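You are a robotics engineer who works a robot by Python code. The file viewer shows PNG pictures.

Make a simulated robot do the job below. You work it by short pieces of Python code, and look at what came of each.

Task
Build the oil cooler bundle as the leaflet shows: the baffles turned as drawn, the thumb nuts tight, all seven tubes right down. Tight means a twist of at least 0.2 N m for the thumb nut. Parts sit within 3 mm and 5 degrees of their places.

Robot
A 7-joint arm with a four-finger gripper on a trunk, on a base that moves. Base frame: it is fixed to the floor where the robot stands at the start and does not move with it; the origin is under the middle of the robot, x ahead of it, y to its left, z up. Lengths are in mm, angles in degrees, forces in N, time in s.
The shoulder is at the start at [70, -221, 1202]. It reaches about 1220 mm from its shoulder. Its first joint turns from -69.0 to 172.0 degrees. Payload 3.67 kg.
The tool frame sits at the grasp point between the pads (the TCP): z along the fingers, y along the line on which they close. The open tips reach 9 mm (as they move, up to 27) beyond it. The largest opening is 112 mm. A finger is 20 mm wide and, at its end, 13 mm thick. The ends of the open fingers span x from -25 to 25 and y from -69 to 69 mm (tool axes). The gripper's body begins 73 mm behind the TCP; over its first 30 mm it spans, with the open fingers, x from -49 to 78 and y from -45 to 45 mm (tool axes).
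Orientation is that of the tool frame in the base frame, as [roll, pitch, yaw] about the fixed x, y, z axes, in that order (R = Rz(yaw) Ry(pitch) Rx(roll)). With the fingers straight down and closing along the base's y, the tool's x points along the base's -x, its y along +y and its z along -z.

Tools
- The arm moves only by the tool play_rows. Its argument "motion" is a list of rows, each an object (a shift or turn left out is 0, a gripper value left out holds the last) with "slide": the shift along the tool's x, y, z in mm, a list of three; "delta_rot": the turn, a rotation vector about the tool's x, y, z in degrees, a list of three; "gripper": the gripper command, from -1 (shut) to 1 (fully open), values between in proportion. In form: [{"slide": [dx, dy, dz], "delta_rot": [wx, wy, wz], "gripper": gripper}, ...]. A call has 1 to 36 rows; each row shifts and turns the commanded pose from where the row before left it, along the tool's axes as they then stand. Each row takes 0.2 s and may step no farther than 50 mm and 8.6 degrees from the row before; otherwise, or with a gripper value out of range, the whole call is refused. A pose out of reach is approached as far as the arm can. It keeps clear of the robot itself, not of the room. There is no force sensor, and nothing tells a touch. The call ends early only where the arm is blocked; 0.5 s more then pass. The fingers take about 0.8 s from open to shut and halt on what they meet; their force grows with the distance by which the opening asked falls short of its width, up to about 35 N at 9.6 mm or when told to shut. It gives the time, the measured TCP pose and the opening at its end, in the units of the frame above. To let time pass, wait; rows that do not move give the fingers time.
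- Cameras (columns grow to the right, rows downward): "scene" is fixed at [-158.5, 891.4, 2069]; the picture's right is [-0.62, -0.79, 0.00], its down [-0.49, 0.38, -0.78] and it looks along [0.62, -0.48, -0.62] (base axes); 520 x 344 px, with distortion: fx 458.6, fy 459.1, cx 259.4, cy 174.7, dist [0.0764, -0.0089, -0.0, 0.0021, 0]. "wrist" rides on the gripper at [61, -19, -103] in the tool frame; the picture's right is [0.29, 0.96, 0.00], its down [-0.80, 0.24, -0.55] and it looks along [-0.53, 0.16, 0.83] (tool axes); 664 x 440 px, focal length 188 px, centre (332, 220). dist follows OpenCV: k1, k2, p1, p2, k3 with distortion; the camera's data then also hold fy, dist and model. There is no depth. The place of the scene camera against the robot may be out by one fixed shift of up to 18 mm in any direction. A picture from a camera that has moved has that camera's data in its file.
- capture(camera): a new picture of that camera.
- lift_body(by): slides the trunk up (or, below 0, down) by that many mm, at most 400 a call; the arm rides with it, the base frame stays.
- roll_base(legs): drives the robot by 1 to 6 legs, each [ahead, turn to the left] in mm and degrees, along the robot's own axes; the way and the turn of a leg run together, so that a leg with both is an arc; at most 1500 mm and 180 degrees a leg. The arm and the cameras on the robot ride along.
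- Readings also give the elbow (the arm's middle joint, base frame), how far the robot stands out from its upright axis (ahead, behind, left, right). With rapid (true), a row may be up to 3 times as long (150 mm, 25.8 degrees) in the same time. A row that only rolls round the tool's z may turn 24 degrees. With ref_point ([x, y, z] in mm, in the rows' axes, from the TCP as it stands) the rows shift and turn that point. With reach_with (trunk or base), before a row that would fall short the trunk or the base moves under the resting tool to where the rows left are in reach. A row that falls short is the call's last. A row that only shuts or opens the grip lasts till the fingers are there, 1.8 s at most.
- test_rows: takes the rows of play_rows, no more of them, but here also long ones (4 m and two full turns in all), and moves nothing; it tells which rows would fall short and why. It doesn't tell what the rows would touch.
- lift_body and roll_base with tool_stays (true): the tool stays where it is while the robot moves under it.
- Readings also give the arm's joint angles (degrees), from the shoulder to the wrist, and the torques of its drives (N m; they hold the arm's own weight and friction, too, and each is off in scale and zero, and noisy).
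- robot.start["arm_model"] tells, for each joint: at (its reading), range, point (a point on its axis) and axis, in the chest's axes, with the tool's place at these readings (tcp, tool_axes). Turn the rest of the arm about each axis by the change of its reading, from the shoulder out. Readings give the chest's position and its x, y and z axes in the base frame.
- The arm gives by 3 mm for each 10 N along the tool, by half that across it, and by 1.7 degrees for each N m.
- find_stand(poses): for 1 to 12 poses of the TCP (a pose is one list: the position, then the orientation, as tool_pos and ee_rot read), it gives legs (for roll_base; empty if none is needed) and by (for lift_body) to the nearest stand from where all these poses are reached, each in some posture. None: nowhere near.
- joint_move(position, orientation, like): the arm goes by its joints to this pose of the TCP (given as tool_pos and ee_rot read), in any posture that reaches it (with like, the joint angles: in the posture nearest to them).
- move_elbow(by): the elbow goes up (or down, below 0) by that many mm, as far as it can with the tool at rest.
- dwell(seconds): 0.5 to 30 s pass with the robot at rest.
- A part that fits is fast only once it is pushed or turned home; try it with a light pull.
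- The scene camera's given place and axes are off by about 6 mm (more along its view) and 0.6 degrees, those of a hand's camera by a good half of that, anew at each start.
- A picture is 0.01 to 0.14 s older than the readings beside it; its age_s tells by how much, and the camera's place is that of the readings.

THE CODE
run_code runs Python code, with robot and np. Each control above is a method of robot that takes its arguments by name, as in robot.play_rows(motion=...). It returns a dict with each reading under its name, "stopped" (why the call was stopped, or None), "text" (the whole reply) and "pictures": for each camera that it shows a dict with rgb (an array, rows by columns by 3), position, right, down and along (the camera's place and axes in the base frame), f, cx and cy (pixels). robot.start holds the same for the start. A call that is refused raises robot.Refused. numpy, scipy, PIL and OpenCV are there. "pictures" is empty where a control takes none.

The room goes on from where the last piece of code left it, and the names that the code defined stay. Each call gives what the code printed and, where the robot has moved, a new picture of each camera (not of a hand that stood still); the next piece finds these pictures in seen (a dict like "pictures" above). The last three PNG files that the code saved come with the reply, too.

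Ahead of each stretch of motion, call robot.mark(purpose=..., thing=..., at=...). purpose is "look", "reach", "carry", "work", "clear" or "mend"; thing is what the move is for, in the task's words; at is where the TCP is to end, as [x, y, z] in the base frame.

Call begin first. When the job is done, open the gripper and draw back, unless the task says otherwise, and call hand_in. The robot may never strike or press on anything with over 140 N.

Request:
begin()

```text
The code runs in /workdir/runs/start0.
time_s: 0.0
tool_pos: [631.1, -178.9, 1091.3]
ee_rot: [-180.0, 0.0, 180.0]
width: 112.0
joint angles: [156.2, 7.3, 10.2, 118.8, -16.9, -39.9, 19.6]
joint torques: [30.29, -2.48, 6.19, -16.71, 0.04, 0.06, -0.29]
elbow: [312.4, -281.0, 1660.4]
trunk travel left (down, up): [-650.0, 190.0]
robot x, y, heading: [-1.2, -1.1, 0.0]
stands out: [697.0, 280.0, 300.0, 352.0]
chest position: [0.7, -1.0, 1202.2]
chest axes: [[1.0, 0.0, -0.0002], [0.0, 1.0, 0.0003], [0.0002, -0.0003, 1.0]]
at 0 s; pictures: scene, wrist
```

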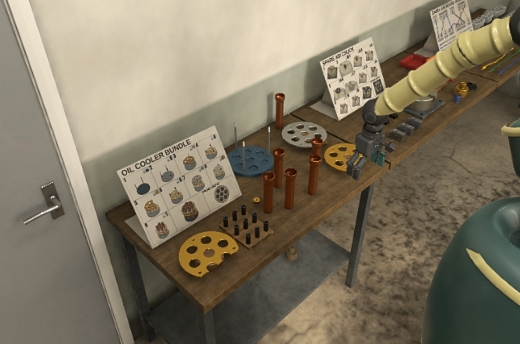

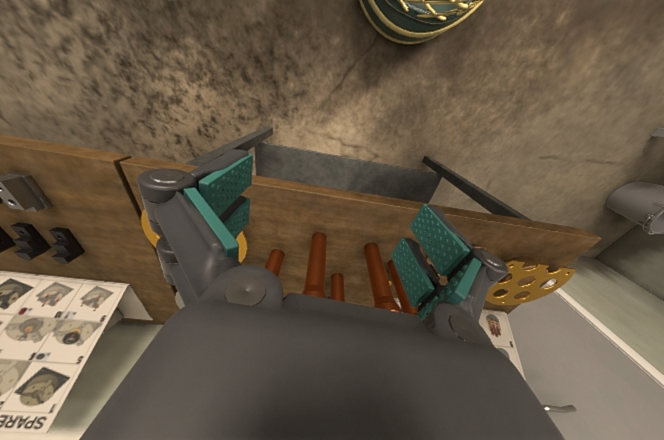

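```python
from PIL import Image
import cv2
print(robot.start.keys())
print(robot.start['text'])
print(robot.start['arm_model'])
p=robot.start['pictures']
for k in p: print(k,{a:b for a,b in p[k].items() if a!='rgb'})
def up(img,box,s,name):
    im=Image.fromarray(img).crop(box)
    im=im.resize((int(im.width*s),int(im.height*s)),Image.LANCZOS); im.save(name)
up(p['scene']['rgb'],(100,110,260,260),7,'a.png')
up(p['scene']['rgb'],(160,80,400,290),5,'b.png')
```

```text
dict_keys(['stopped', 'text', 'time_s', 'tool_pos', 'ee_rot', 'width', 'joint angles', 'joint torques', 'elbow', 'trunk travel left (down, up)', 'robot x, y, heading', 'stands out', 'chest position', 'chest axes', 'pictures', 'arm_model'])
time_s: 0.0
tool_pos: [631.1, -178.9, 1091.3]
ee_rot: [-180.0, 0.0, 180.0]
width: 112.0
joint angles: [156.2, 7.3, 10.2, 118.8, -16.9, -39.9, 19.6]
joint torques: [30.29, -2.48, 6.19, -16.71, 0.04, 0.06, -0.29]
elbow: [312.4, -281.0, 1660.4]
trunk travel left (down, up): [-650.0, 190.0]
robot x, y, heading: [-1.2, -1.1, 0.0]
stands out: [697.0, 280.0, 300.0, 352.0]
chest position: [0.7, -1.0, 1202.2]
chest axes: [[1.0, 0.0, -0.0002], [0.0, 1.0, 0.0003], [0.0002, -0.0003, 1.0]]
{'at': [156.17, 7.34, 10.16, 118.81, -16.89, -39.86, 19.56], 'range': [[-66.0, 170.0], [-23.0, 147.0], [-147.0, 147.0], [2.0, 144.0], [-164.0, 164.0], [-115.0, 115.0], [-172.0, 172.0]], 'point': [[69.8, -135.8, 0.1], [69.8, -221.1, 0.2], [132.3, -241.0, 141.7], [311.4, -281.0, 458.2], [433.0, -249.0, 362.7], [630.1, -178.9, 112.2], [630.1, -179.0, 57.2]], 'axis': [[0.0, -1.0, 0.0003], [0.9148, -0.0001, -0.4039], [0.4006, -0.1274, 0.9074], [-0.1107, 0.9763, 0.186], [0.604, 0.2147, -0.7676], [0.3352, -0.9421, 0.0003], [0.0002, -0.0002, -1.0]], 'slides': [False, False, False, False, False, False, False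], 'tcp': [630.2, -179.0, -109.3], 'tool_axes': [[-1.0, -0.0005, -0.0002], [-0.0005, 1.0, -0.0002], [0.0002, -0.0002, -1.0]]}
scene {'position': array([-158.5,  891.4, 2069. ]), 'right': array([-0.617, -0.787,  0.   ]), 'down': array([-0.4903,  0.3844, -0.7823]), 'along': array([ 0.6156, -0.4826, -0.623 ]), 'f': 458.6, 'cx': 259.4, 'cy': 174.7, 'fy': 459.1, 'dist': array([ 0.0764, -0.0089, -0.    ,  0.0021,  0.    ]), 'model': 'radial', 'age_s': 0.122}
wrist {'position': array([ 568.6, -197.5, 1194.1]), 'right': array([-0.2885,  0.9575,  0.0013]), 'down': array([0.7978, 0.2397, 0.5533]), 'along': array([ 0.5294,  0.1607, -0.833 ]), 'f': 188.0, 'cx': 332.0, 'cy': 220.0, 'age_s': 0.118}
at 0 s; pictures: a.png, b.png
```

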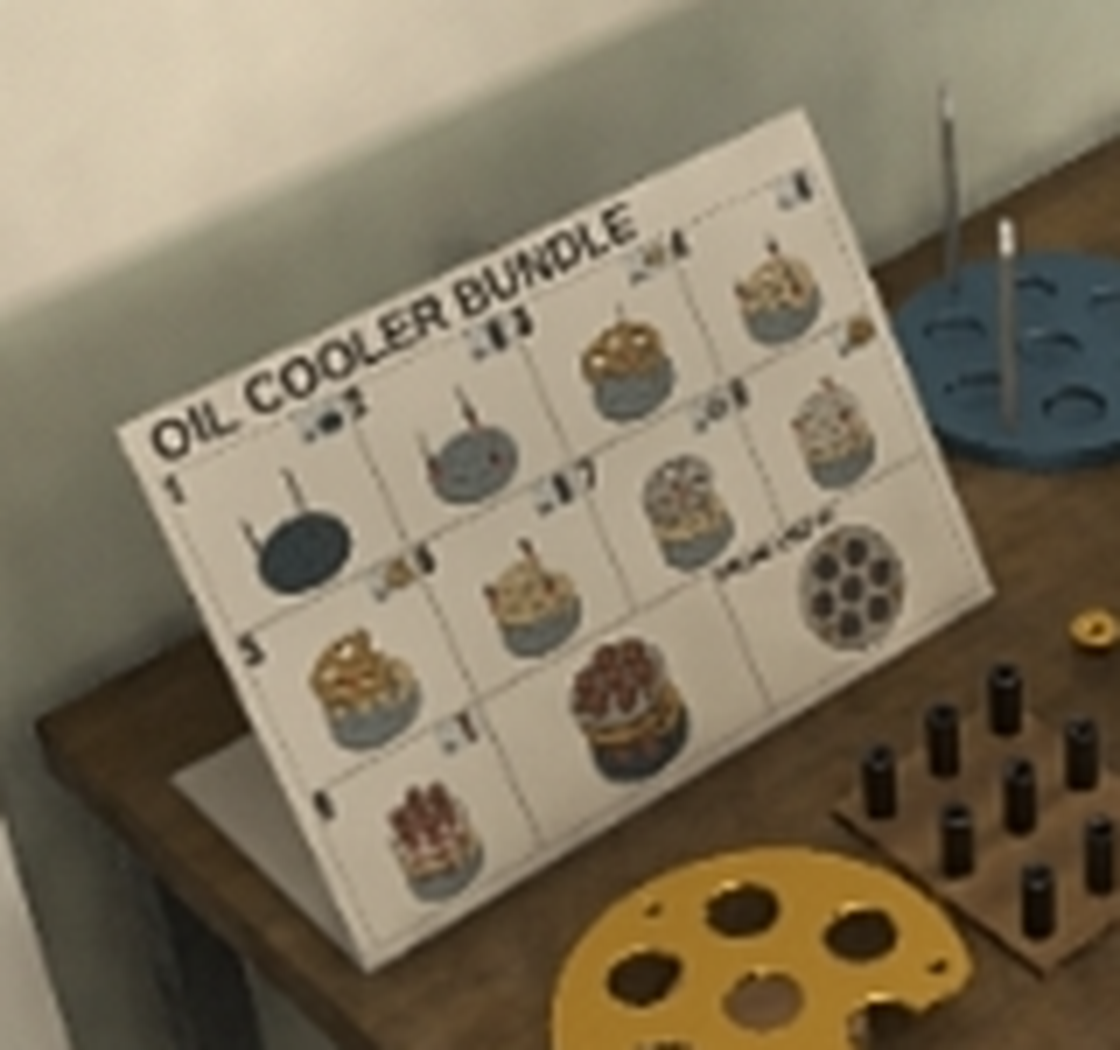

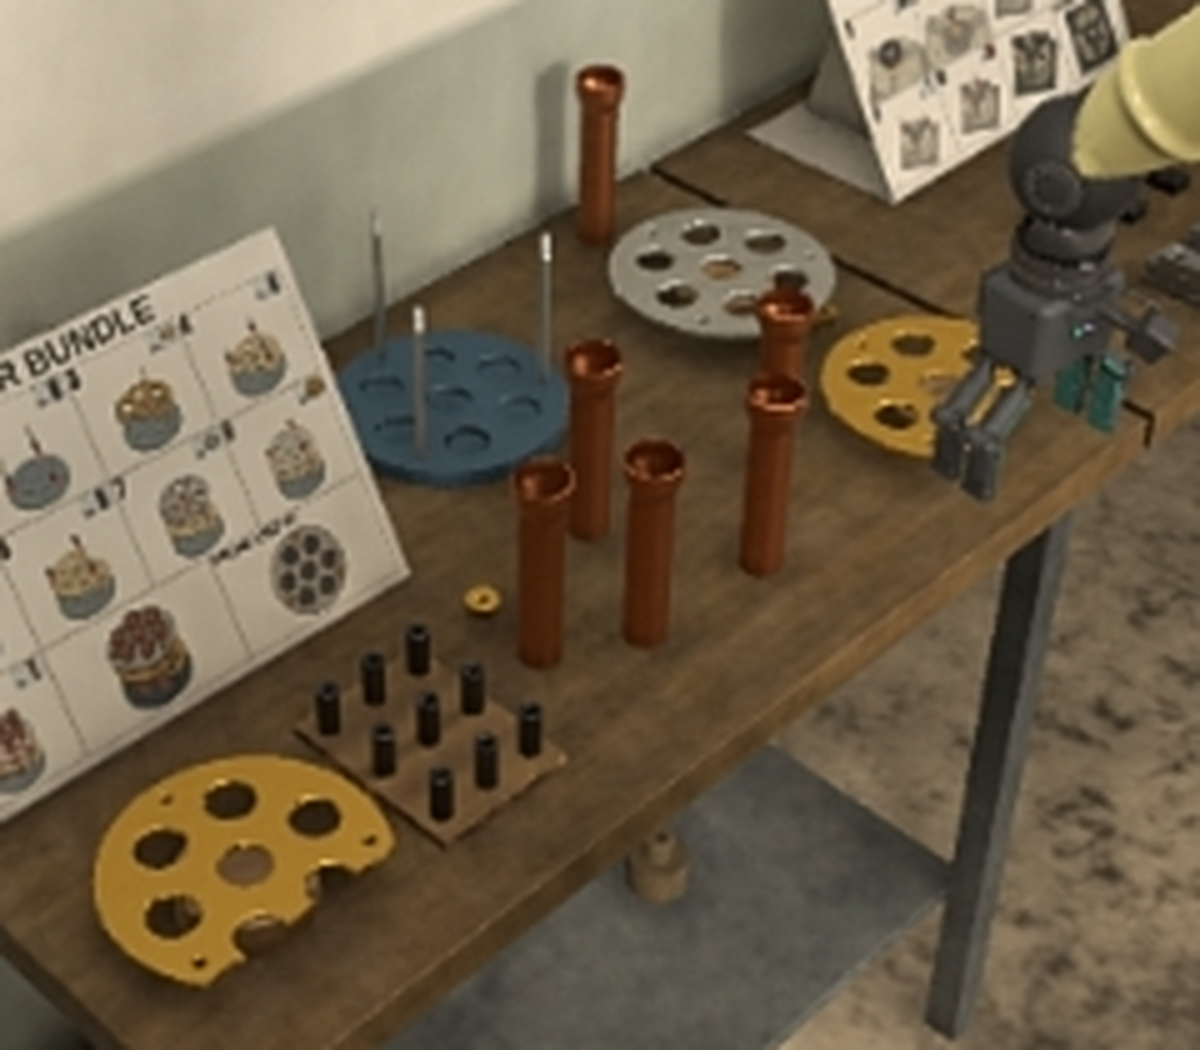

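```python
def cap(cam,n=1):
    ims=[]
    for i in range(n):
        r=robot.capture(camera=cam); q=r['pictures'][cam]; ims.append(q['rgb'].astype(float))
    q=dict(q); q['rgb']=np.clip(np.mean(ims,0)+.5,0,255).astype(np.uint8); q['flt']=np.mean(ims,0)
    return q
S0=cap('scene',12); W0=cap('wrist',6)
print(robot.capture(camera='scene')['text'])
up(S0['rgb'],(90,70,410,330),4,'a.png')
up(W0['rgb'],(0,100,664,440),2.4,'b.png')
up(S0['rgb'],(110,120,250,255),9,'c.png')
```

```text
taken
at 0 s; pictures: a.png, b.png, c.png
```

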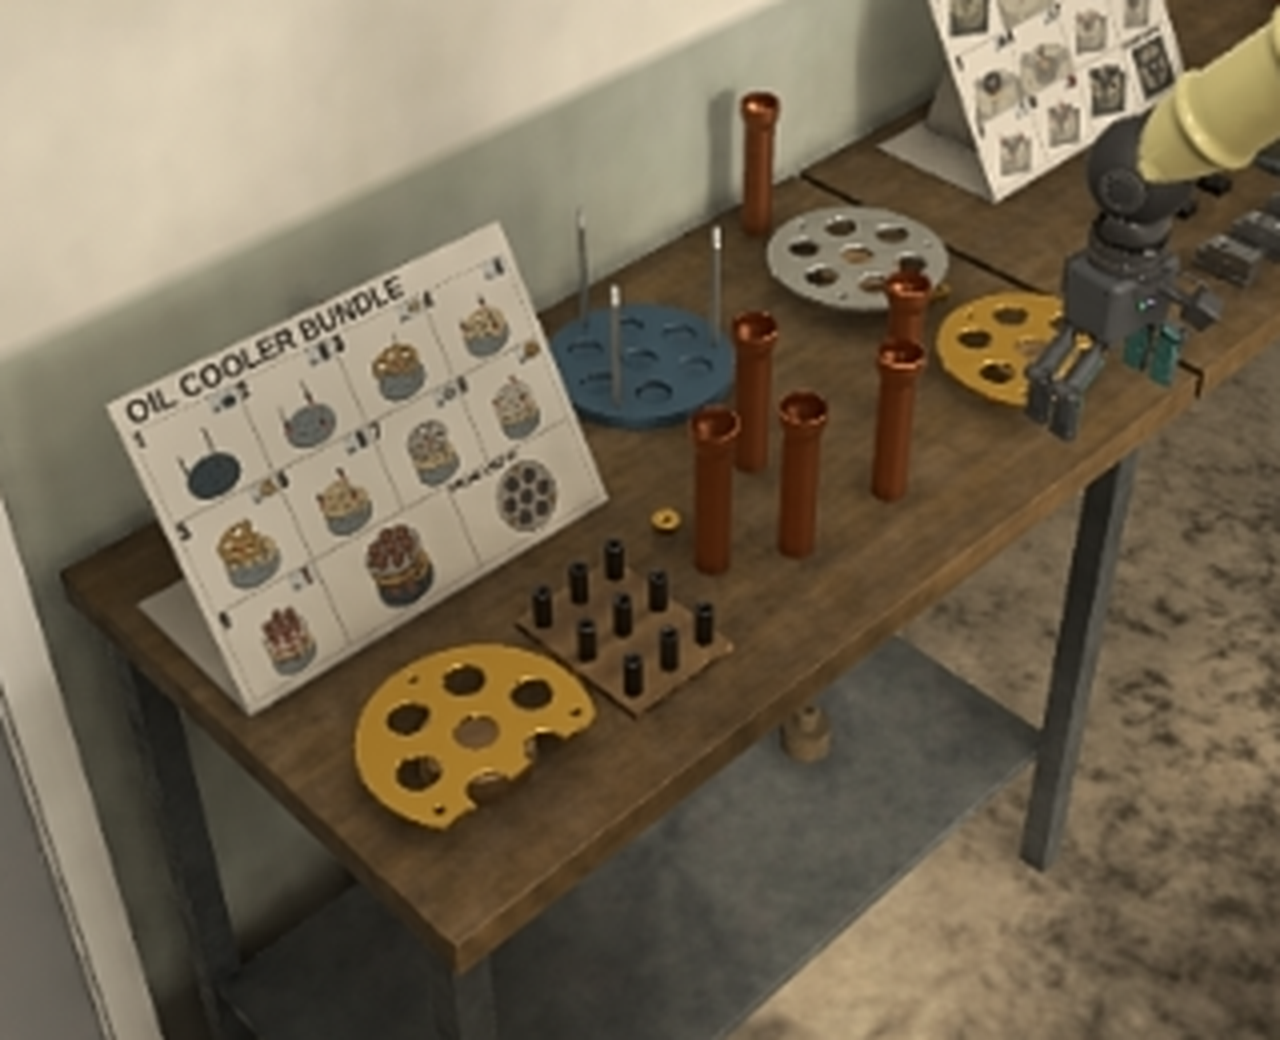

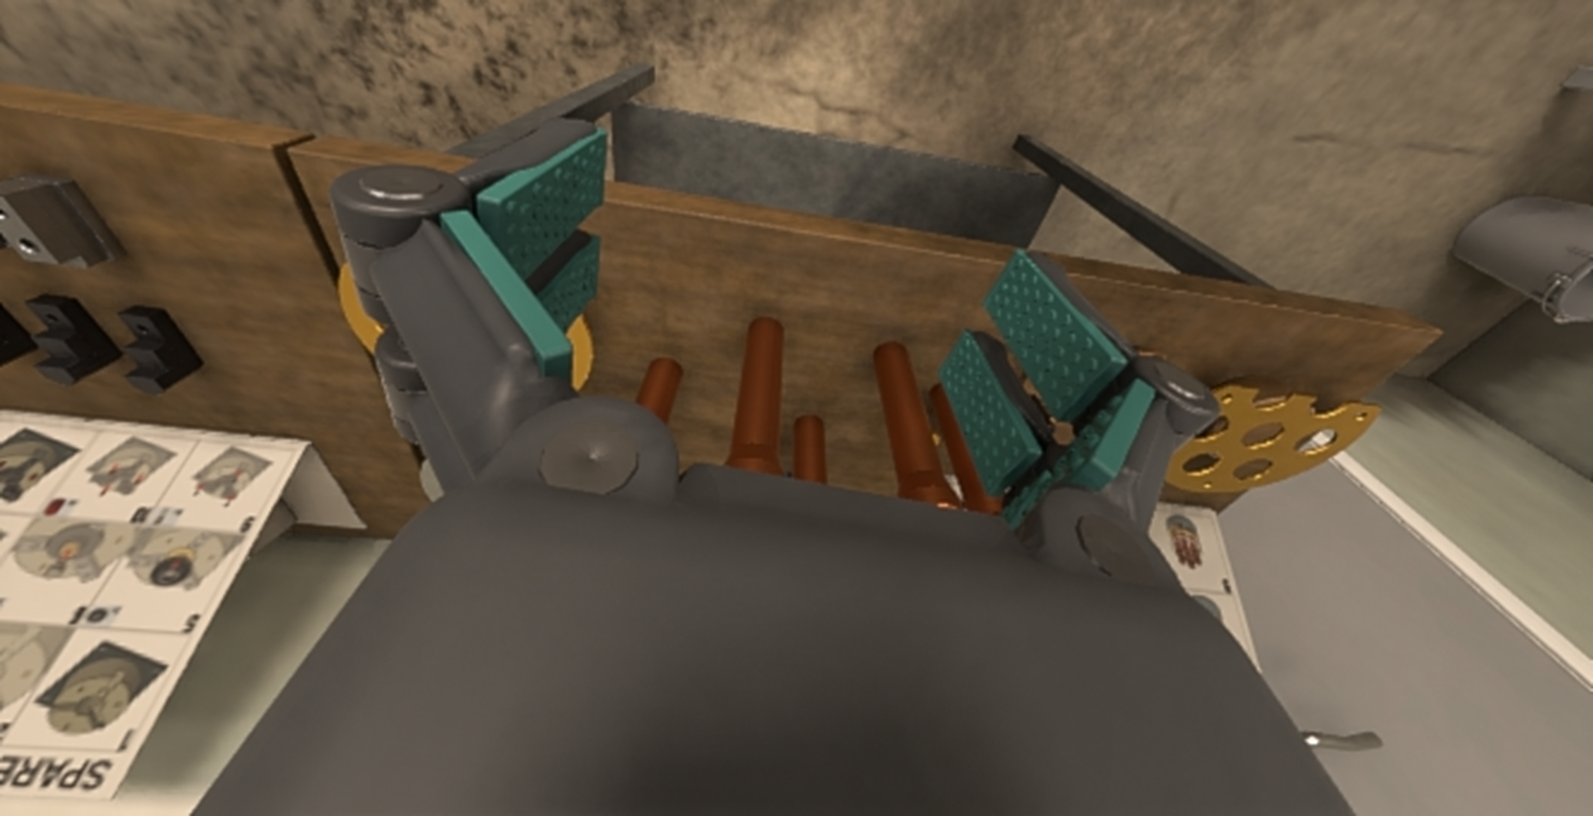

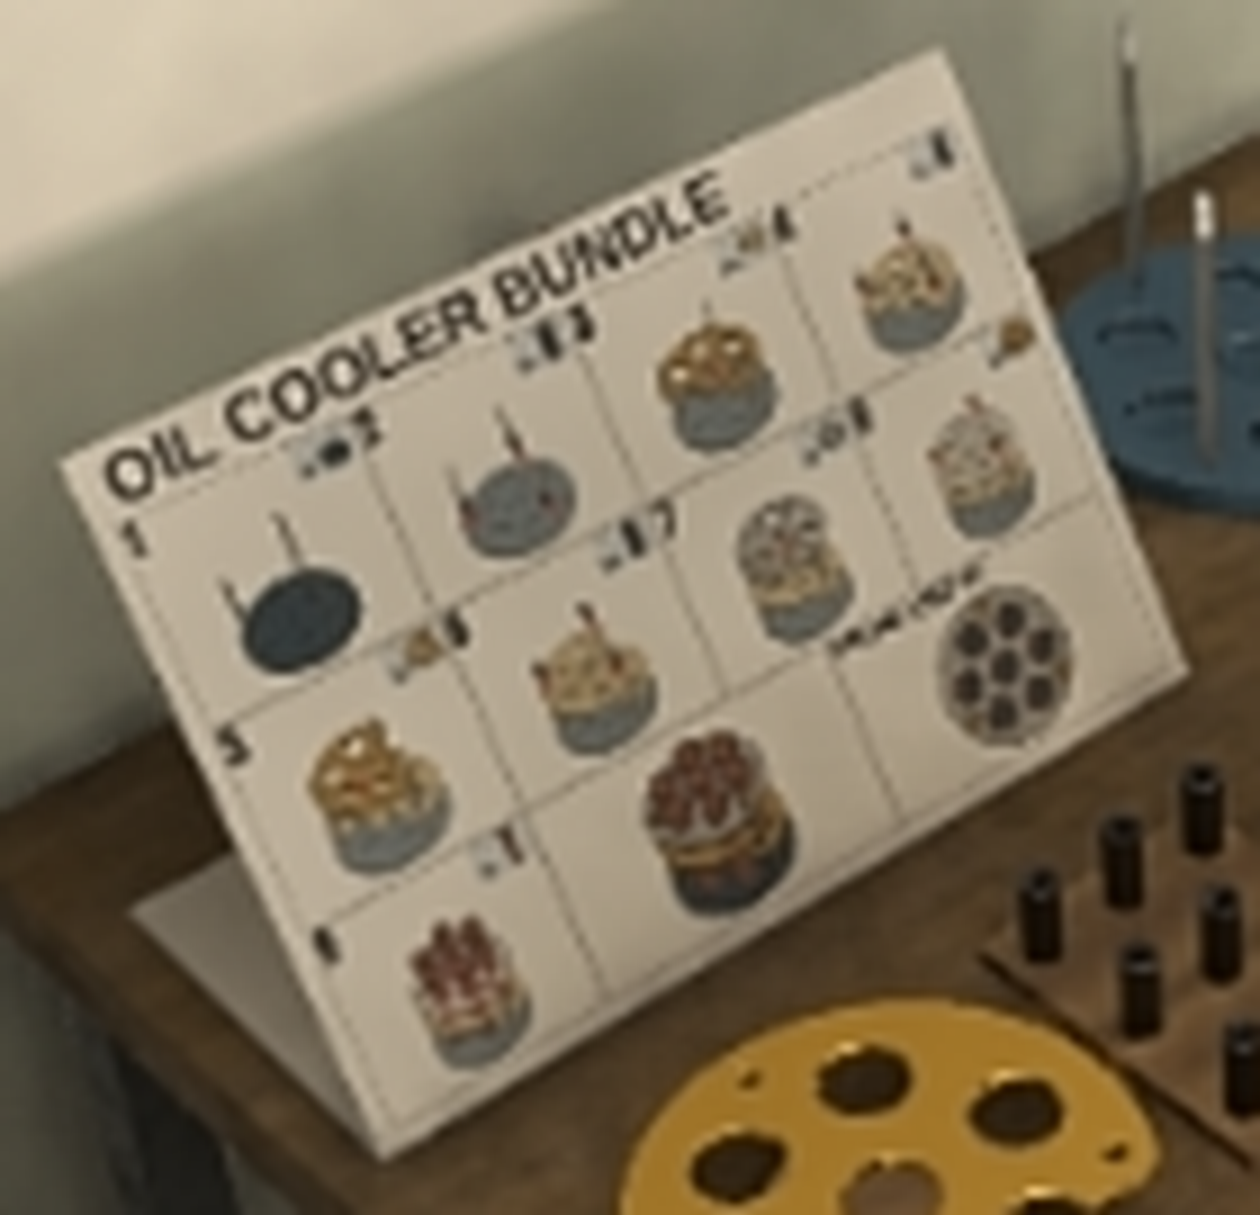

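```python
from scipy.spatial.transform import Rotation as Rot
from scipy.optimize import least_squares
np.set_printoptions(precision=2,suppress=True,linewidth=160)
def Kd(c):
    K=np.array([[c['f'],0,c['cx']],[0,c.get('fy',c['f']),c['cy']],[0,0,1.]]); d=np.array(c.get('dist',np.zeros(5)),float); return K,d
def Rc(c): return np.array([c['right'],c['down'],c['along']],float).T
def ray(c,uv):
    K,d=Kd(c); n=cv2.undistortPoints(np.array(uv,float).reshape(1,1,2),K,d).ravel()
    v=Rc(c)@np.array([n[0],n[1],1]); return np.array(c['position'],float),v/np.linalg.norm(v)
def proj(c,P):
    P=np.array(P,float).reshape(-1,3); K,d=Kd(c)
    X=(P-c['position'])@Rc(c)
    return cv2.projectPoints(X,np.zeros(3),np.zeros(3),K,d)[0].reshape(-1,2)
def onz(c,uv,z):
    o,v=ray(c,uv); return o+v*(z-o[2])/v[2]
def tri(obs):
    A=np.zeros((3,3));b=np.zeros(3); rs=[ray(c,uv) for c,uv in obs]
    for o,v in rs:
        M=np.eye(3)-np.outer(v,v);A+=M;b+=M@o
    P=np.linalg.solve(A,b)
    return P,[round(float(np.linalg.norm(np.cross(P-o,v))),1) for o,v in rs]
sa=lambda x,y:(90+x/4-.5,70+y/4-.5)
wb=lambda x,y:(x/2.4-.5,100+y/2.4-.5)
print('corner',tri([(S0,sa(457,945)),(W0,wb(1440,330))]))
print('corner2',tri([(S0,sa(1198,372)),(W0,wb(290,148))]))
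print('leaf2',tri([(S0,sa(997,202)),(W0,wb(308,441))]))
print('baf hole',tri([(S0,sa(440,810)),(W0,wb(1363,414))]))
print('baf ctr',tri([(S0,sa(477,732)),(W0,wb(1263,434))]))
print('baf hole',tri([(S0,sa(413,680)),(W0,wb(1207,485))]))
```

```text
corner (array([648.01, 487.39, 844.09]), [6.4, 6.4])
corner2 (array([ 763.34, -535.04,  858.5 ]), [9.5, 9.5])
leaf2 (array([1108.  , -587.54,  882.61]), [4.0, 4.0])
baf hole (array([738.1 , 441.73, 886.32]), [6.0, 6.0])
baf ctr (array([790.52, 371.56, 886.13]), [6.3, 6.3])
baf hole (array([877.07, 381.98, 886.65]), [7.4, 7.4])
at 0 s; pictures: none, as the robot has not moved
```

```python
Z=850
pts={'tubeA':(712,562),'tubeB':(797,546),'tubeC':(889,490),'tubeD':(751,461),'tubeF':(757,228),'nut1':(666,524),'base':(640,368),
'rod1':(617,405),'rod2':(586,326),'rod3':(717,345),'sp1':(614,574),'sp9':(632,690),'sp3':(704,640),'sp7':(543,622),'leafL':(252,712),'leafR':(607,497),'benchcornerback':(62,572),'back2':(803,175),'front':(457,945),'front2':(1198,372)}
for k,v in pts.items(): print(k,onz(S0,sa(*v),Z))
for k,v in {'baf1':(477,732),'top':(858,256),'baf2':(1035,350)}.items(): print(k,onz(S0,sa(*v),886))
def topview(c,z,x0,x1,y0,y1,s,name=None,grid=50):
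    xs=np.arange(x1,x0,-1/s); ys=np.arange(y1,y0,-1/s)
    X,Y=np.meshgrid(xs,ys,indexing='ij')
    P=np.stack([X,Y,np.full_like(X,z)],-1).reshape(-1,3)
    C=(P-c['position'])@Rc(c); 
    zz=np.maximum(C[:,2],1e-3); xn=C[:,0]/zz; yn=C[:,1]/zz
    K,d=Kd(c); r2=xn*xn+yn*yn; k=1+d[0]*r2+d[1]*r2*r2
    xd=xn*k+2*d[2]*xn*yn+d[3]*(r2+2*xn*xn); yd=yn*k+d[2]*(r2+2*yn*yn)+2*d[3]*xn*yn
    u=(K[0,0]*xd+K[0,2]).reshape(X.shape).astype(np.float32); v=(K[1,1]*yd+K[1,2]).reshape(X.shape).astype(np.float32)
    im=cv2.remap(c['rgb'],u,v,cv2.INTER_CUBIC)
    if grid:
        for x in np.arange(np.ceil(x0/grid)*grid,x1,grid):
            r=int((x1-x)*s); cv2.line(im,(0,r),(12,r),(255,255,0),1); cv2.putText(im,'%d'%x,(14,r+4),0,0.4,(255,255,0),1)
            for y in np.arange(np.ceil(y0/grid)*grid,y1,grid):
                cv2.circle(im,(int((y1-y)*s),r),1,(0,255,255),-1)
        for y in np.arange(np.ceil(y0/grid)*grid,y1,grid):
            q=int((y1-y)*s); cv2.line(im,(q,0),(q,12),(255,255,0),1); cv2.putText(im,'%d'%y,(q-12,24),0,0.4,(255,255,0),1)
    if name: Image.fromarray(im).save(name)
    return im
topview(S0,850,600,1300,-600,600,1.3,'a.png');
```

```text
tubeA [853.36  58.16 850.  ]
tubeB [819.83 -21.97 850.  ]
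tubeC [ 825.86 -150.81  850.  ]
tubeD [947.66 -69.92 850.  ]
tubeF [1285.99 -361.62  850.  ]
nut1 [924.66  59.49 850.  ]
base [1146.79  -76.2   850.  ]
rod1 [1109.18  -16.61  850.  ]
rod2 [1248.31  -75.82  850.  ]
rod3 [1127.65 -170.32  850.  ]
sp1 [898.52 143.24 850.  ]
sp9 [766.87 220.47 850.  ]
sp3 [775.77 130.32 850.  ]
sp7 [887.16 234.35 850.  ]
leafL [954.37 500.64 850.  ]
leafR [993.96  81.47 850.  ]
benchcornerback [1228.97  557.77  850.  ]
back2 [1345.45 -488.06  850.  ]
front [636.64 489.44 850.  ]
front2 [ 763.34 -552.38  850.  ]
baf1 [782.53 373.11 886.  ]
top [1124.48 -378.24  886.  ]
baf2 [ 869.76 -403.83  886.  ]
at 0 s; pictures: a.png
```

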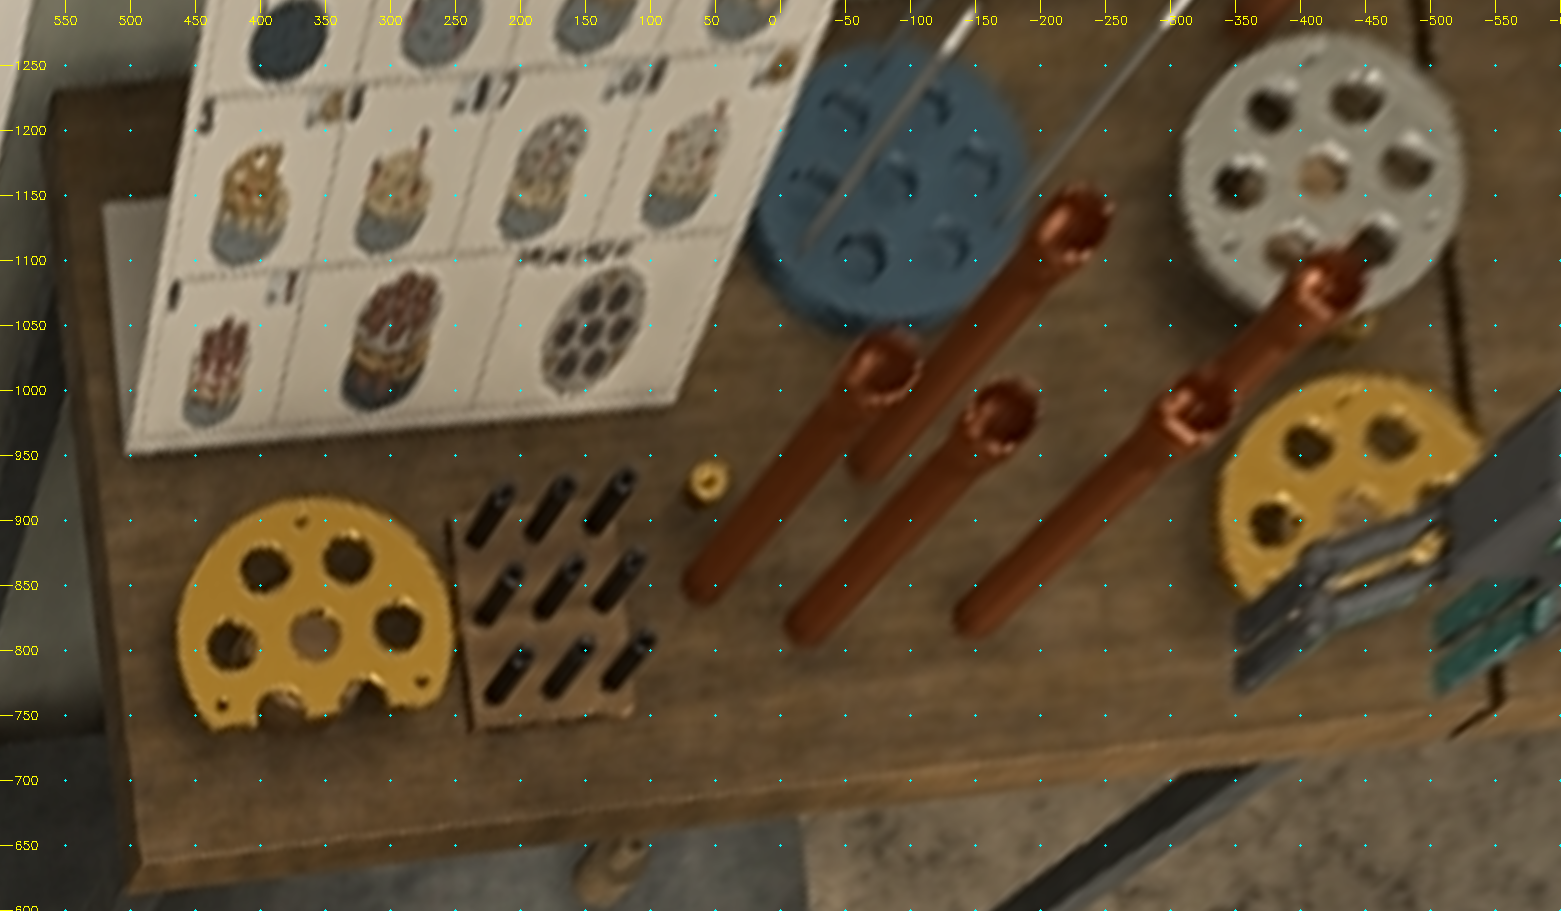

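```python
AM=robot.start['arm_model']
q0=np.array(AM['at']); PT=np.array(AM['point']); AX=np.array(AM['axis']); AX/=np.linalg.norm(AX,axis=1)[:,None]
RNG=np.array(AM['range']); TCP0=np.array(AM['tcp']); TA0=np.array(AM['tool_axes']).T
def fk(q,chestp,chestR):
    R=np.eye(3);t=np.zeros(3);js=[];axs=[]
    for i in range(7):
        js.append(R@PT[i]+t); axs.append(R@AX[i])
        Ri=Rot.from_rotvec(AX[i]*np.radians(q[i]-q0[i])).as_matrix()
        t=R@(PT[i]-Ri@PT[i])+t; R=R@Ri
    return chestR@(R@TCP0+t)+chestp, chestR@R@TA0, np.array(js)@chestR.T+chestp
def ik(p,Rt,chestp,chestR,qi,w=0.02):
    def f(q):
        a,b,_=fk(q,chestp,chestR)
        return np.r_[a-p,Rot.from_matrix(b@Rt.T).as_rotvec()*300,(q-qi)*w]
    s=least_squares(f,np.clip(qi,RNG[:,0]+1,RNG[:,1]-1),bounds=(RNG[:,0],RNG[:,1]))
    return s.x,np.linalg.norm(s.fun[:6])
Rz=lambda a:Rot.from_euler('z',a,degrees=True).as_matrix()
Ry=lambda a:Rot.from_euler('y',a,degrees=True).as_matrix()
Rx=lambda a:Rot.from_euler('x',a,degrees=True).as_matrix()
RD=np.diag([-1.,1,-1])
def height(c,uv,xy):
    o,v=ray(c,uv); t=np.dot(np.array(xy)-o[:2],v[:2])/np.dot(v[:2],v[:2]); return o+t*v
print('tubeA top',height(S0,sa(716,421),(853,58)),'tubeB',height(S0,sa(804,408),(820,-22)))
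print('tubeE',onz(S0,sa(908,286),1015))
for k,b,t in [('rod1',(617,405),(615,287)),('rod2',(586,326),(581,210)),('rod3',(717,345),(717,228))]:
    B=onz(S0,sa(*b),865); print(k,B,height(S0,sa(*t),B[:2]))
B=onz(S0,sa(632,690),855);print('sp',B,height(S0,sa(632,659),B[:2]))
L=onz(S0,sa(252,712),850);Rr=onz(S0,sa(607,497),850)
e=(Rr-L)/np.linalg.norm(Rr-L); n=np.cross([0,0,1],e)
for P,uv in [(L,(108,405)),(Rr,(498,222))]:
    o,v=ray(S0,sa(*uv)); t=np.dot(P-o,e)/np.dot(v,e); T=o+t*v; print('leaf top',T,np.linalg.norm(T-P))
print(np.linalg.norm(PT[3]-PT[1]),np.linalg.norm(PT[5]-PT[3]),np.linalg.norm(TCP0-PT[5]))
up(W0['rgb'],(480,240,600,320),10,'a.png')
up(S0['rgb'],(170,220,250,285),14,'b.png')
up(S0['rgb'],(270,110,370,180),12,'c.png')
```

```text
tubeA top [ 852.1    56.91 1025.27] tubeB [ 820.17  -21.82 1021.93]
tubeE [ 912.61 -242.36 1015.  ]
rod1 [1093.58   -5.44  865.  ] [1092.87   -6.42 1016.6 ]
rod2 [1231.    -63.91  865.  ] [1231.27  -63.52 1017.69]
rod3 [1111.83 -157.26  865.  ] [1113.1  -155.71 1017.98]
sp [763.08 223.22 855.  ] [762.7  222.71 894.42]
leaf top [1103.99  514.76 1109.63] 299.9860982477001
leaf top [1142.65   95.51 1108.87] 298.8617551289481
521.27015068964 481.36275302520033 221.50004514672224
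at 0 s; pictures: a.png, b.png, c.png
```

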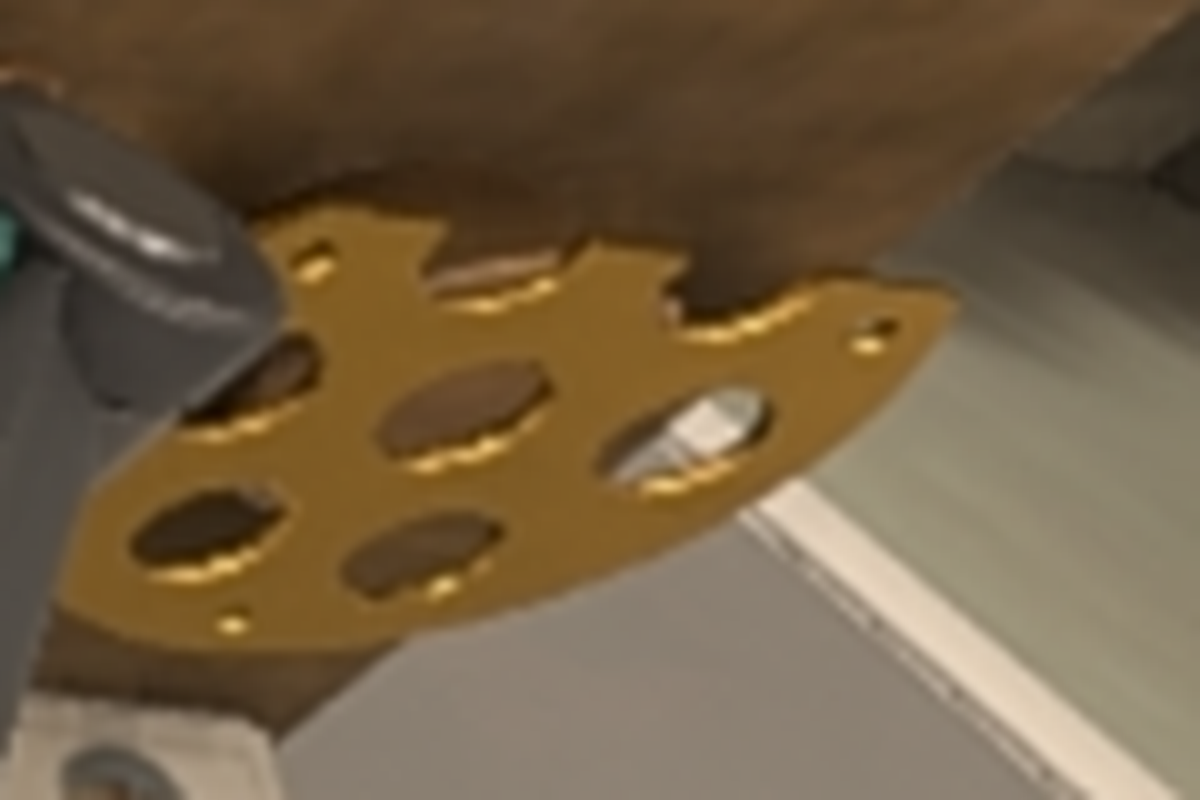

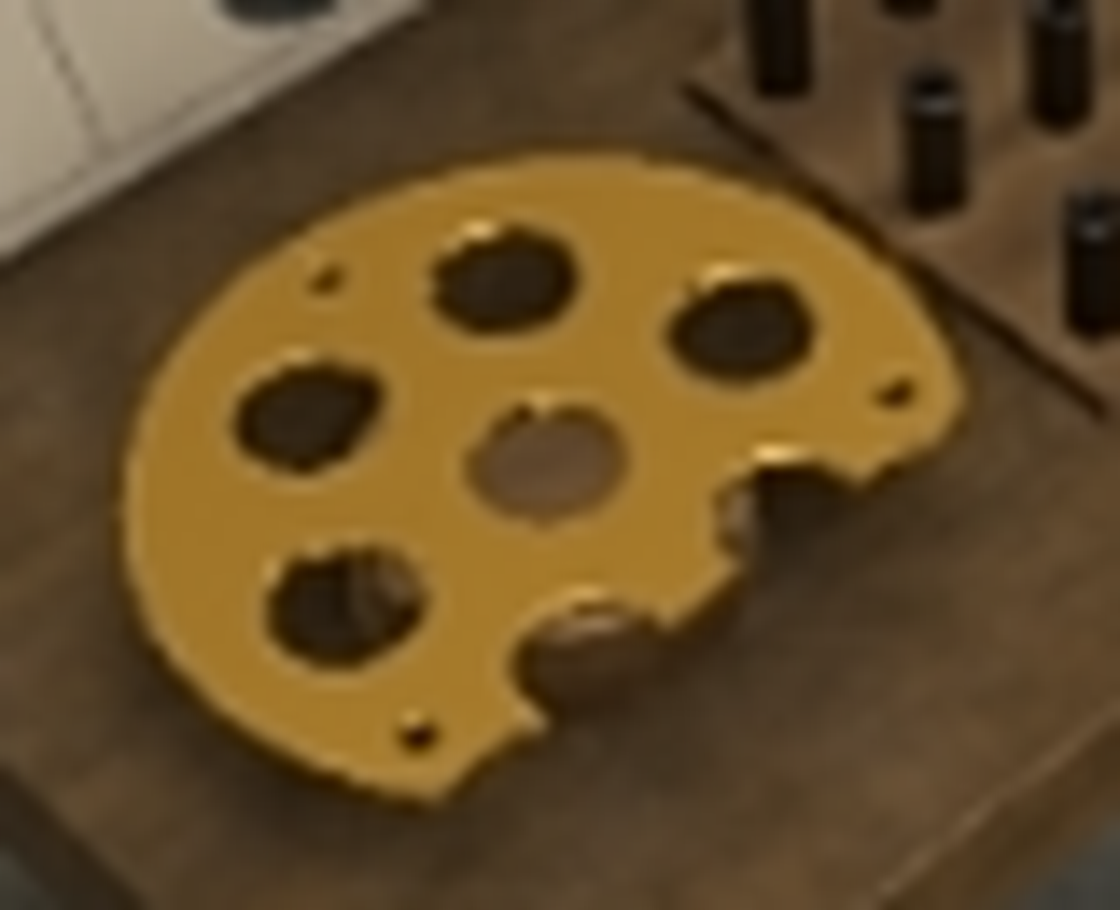

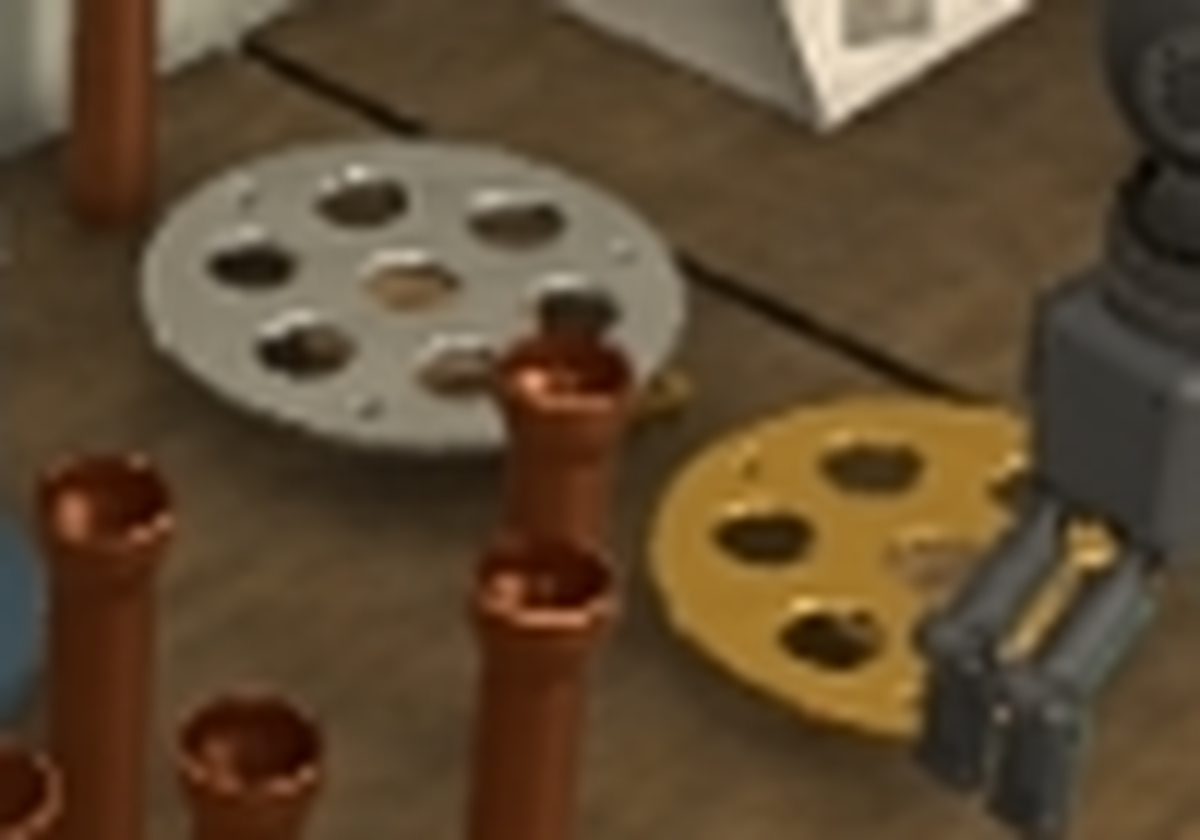

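```python
robot.mark(purpose='reach',thing='spacer (drive up to the bench)',at=[931,-179,1091])
r=robot.roll_base(legs=[[300,0]])
print(r['text'])
W1=cap('wrist',6); S1=cap('scene',10)
up(W1['rgb'],(0,0,664,440),2.4,'a.png')
up(S1['rgb'],(160,60,420,270),5,'b.png')
```

```text
time_s: 2.4
tool_pos: [936.4, -178.3, 1092.8]
ee_rot: [-180.0, -0.2, -179.8]
width: 112.0
joint angles: [156.1, 7.4, 10.2, 118.8, -16.9, -39.9, 19.5]
joint torques: [31.57, -1.48, 5.01, -16.57, -0.03, -0.14, -0.28]
elbow: [619.3, -279.3, 1657.3]
trunk travel left (down, up): [-650.0, 190.0]
robot x, y, heading: [303.8, -0.1, 0.2]
stands out: [698.0, 280.0, 300.0, 352.0]
chest position: [305.9, 0.4, 1201.7]
chest axes: [[1.0, 0.0031, -0.0006], [-0.0031, 1.0, 0.0003], [0.0006, -0.0003, 1.0]]
at 2 s; pictures: scene, wrist, a.png, b.png
```

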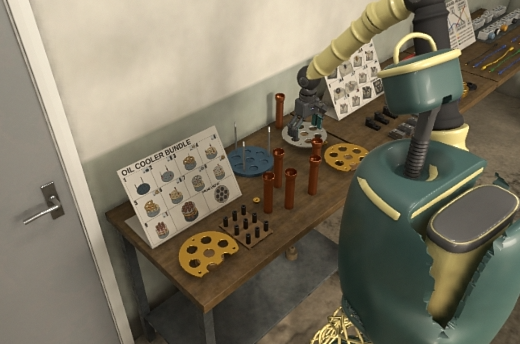

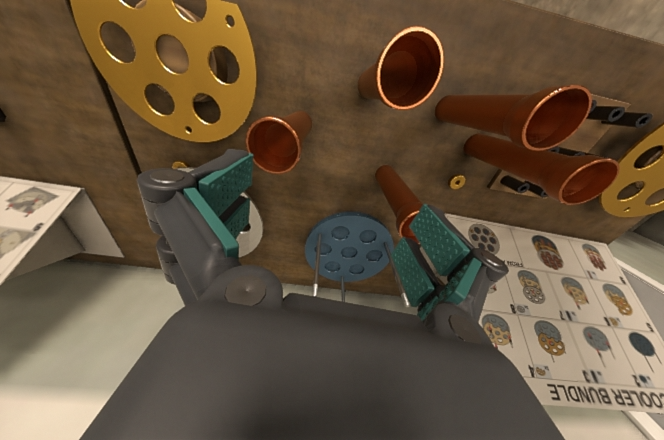

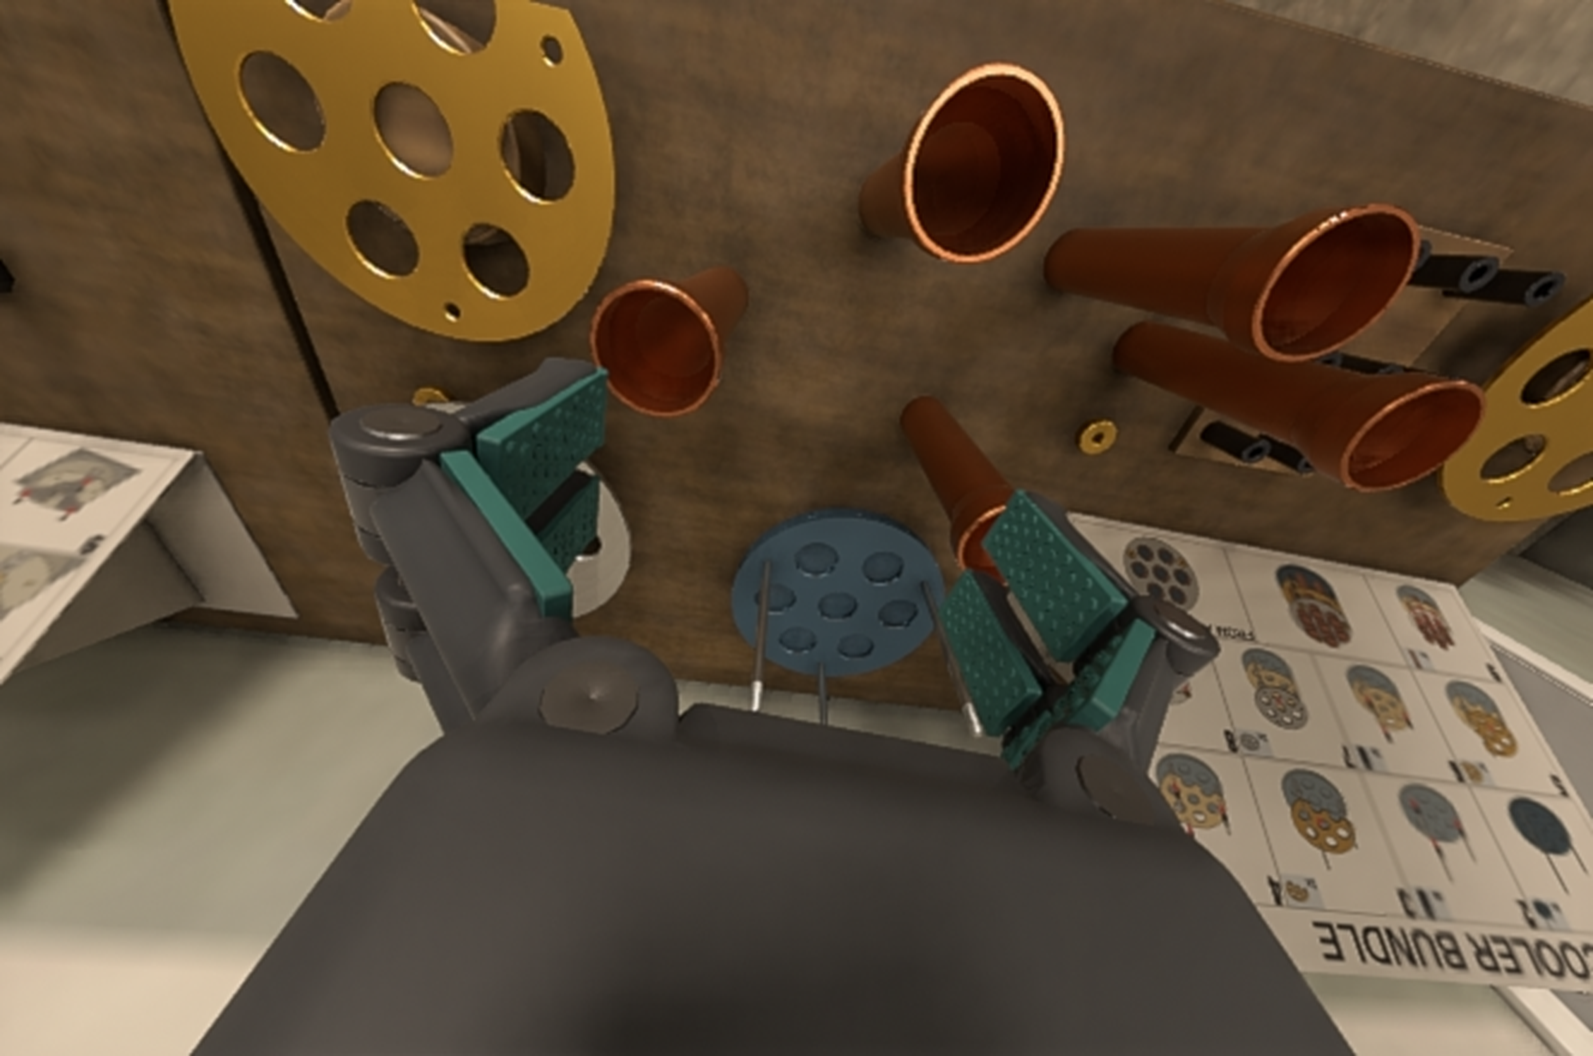

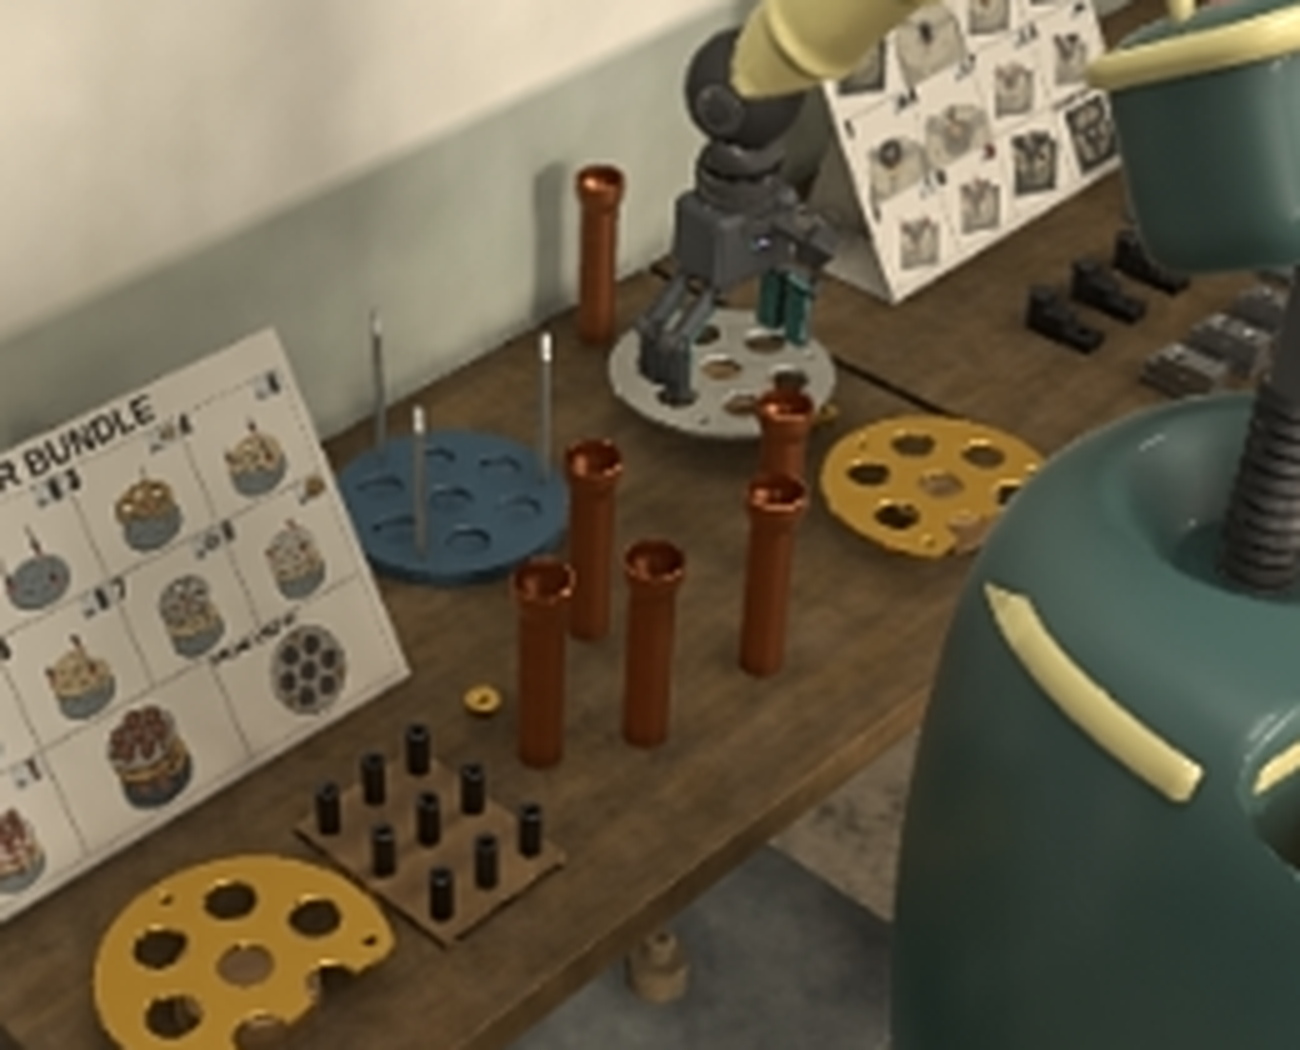

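```python
wa=lambda x,y:(x/2.4-.5,y/2.4-.5)
print('leaf2',tri([(W1,wa(195,450)),(W0,wb(308,441))]))
print('baf1 hole',tri([(W1,wa(1504,503)),(W0,wb(1207,485))]))
print('leafR',tri([(W1,wa(1068,512)),(S0,sa(607,497))]))
print('leafL',tri([(W1,wa(1458,584)),(W0,wb(1217,507))]))
print('nut',tri([(W1,wa(1098,436)),(S0,sa(666,519))]))
print('tubeC top',tri([(W1,wa(985,163)),(S0,sa(901,354))]))
print('tubeE top',tri([(W1,wa(655,346)),(S0,sa(908,286))]))
print('baf2 ctr',tri([(W1,wa(413,130)),(S1,(160+942/5-.5,60+482/5-.5))]))
print('rod3 top',tri([(W1,wa(756,707)),(S0,sa(717,228))]))
print('rod1 top',tri([(W1,wa(977,735)),(S0,sa(615,287))]))
def planeview(c,O,eu,ev,w,h,s):
    U,V=np.meshgrid(np.arange(0,w,1/s),np.arange(0,h,1/s))
    P=O+U[...,None]*eu+V[...,None]*ev
    uv=projf(c,P.reshape(-1,3)).reshape(U.shape+(2,)).astype(np.float32)
    return cv2.remap(c['rgb'],uv[...,0],uv[...,1],cv2.INTER_CUBIC)
def projf(c,P):
    P=np.array(P,float).reshape(-1,3)
    C=(P-c['position'])@Rc(c); zz=np.maximum(C[:,2],1e-3); xn=C[:,0]/zz; yn=C[:,1]/zz
    K,d=Kd(c); r2=xn*xn+yn*yn; k=1+d[0]*r2+d[1]*r2*r2
    xd=xn*k+2*d[2]*xn*yn+d[3]*(r2+2*xn*xn); yd=yn*k+d[2]*(r2+2*yn*yn)+2*d[3]*xn*yn
    return np.stack([K[0,0]*xd+K[0,2],K[1,1]*yd+K[1,2]],-1)
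LO=np.array([1104,515,1110.]); leu=np.array([39.,-419,0]);leu/=np.linalg.norm(leu); lev=np.array([954,500.6,850])-LO; lev/=np.linalg.norm(lev)
Image.fromarray(planeview(W1,LO-20*leu-20*lev,leu,lev,460,340,3.4)).save('a.png')
```

```text
leaf2 (array([1162.62, -625.08,  848.42]), [1.1, 1.1])
baf1 hole (array([885.57, 387.16, 888.73]), [0.1, 0.1])
leafR (array([996.84,  85.48, 856.82]), [7.2, 7.2])
leafL (array([966.29, 520.22, 848.62]), [2.0, 2.0])
nut (array([929.55,  62.71, 860.59]), [7.0, 7.0])
tubeC top (array([ 836.65, -150.73, 1016.73]), [7.2, 7.2])
tubeE top (array([ 921.24, -241.85, 1011.87]), [6.6, 6.6])
baf2 ctr (array([ 889.64, -416.24,  870.68]), [7.0, 7.0])
rod3 top (array([1108.56, -150.75, 1025.78]), [3.1, 3.1])
rod1 top (array([1097.07,   -6.92, 1021.29]), [6.3, 6.3])
at 2 s; pictures: a.png
```

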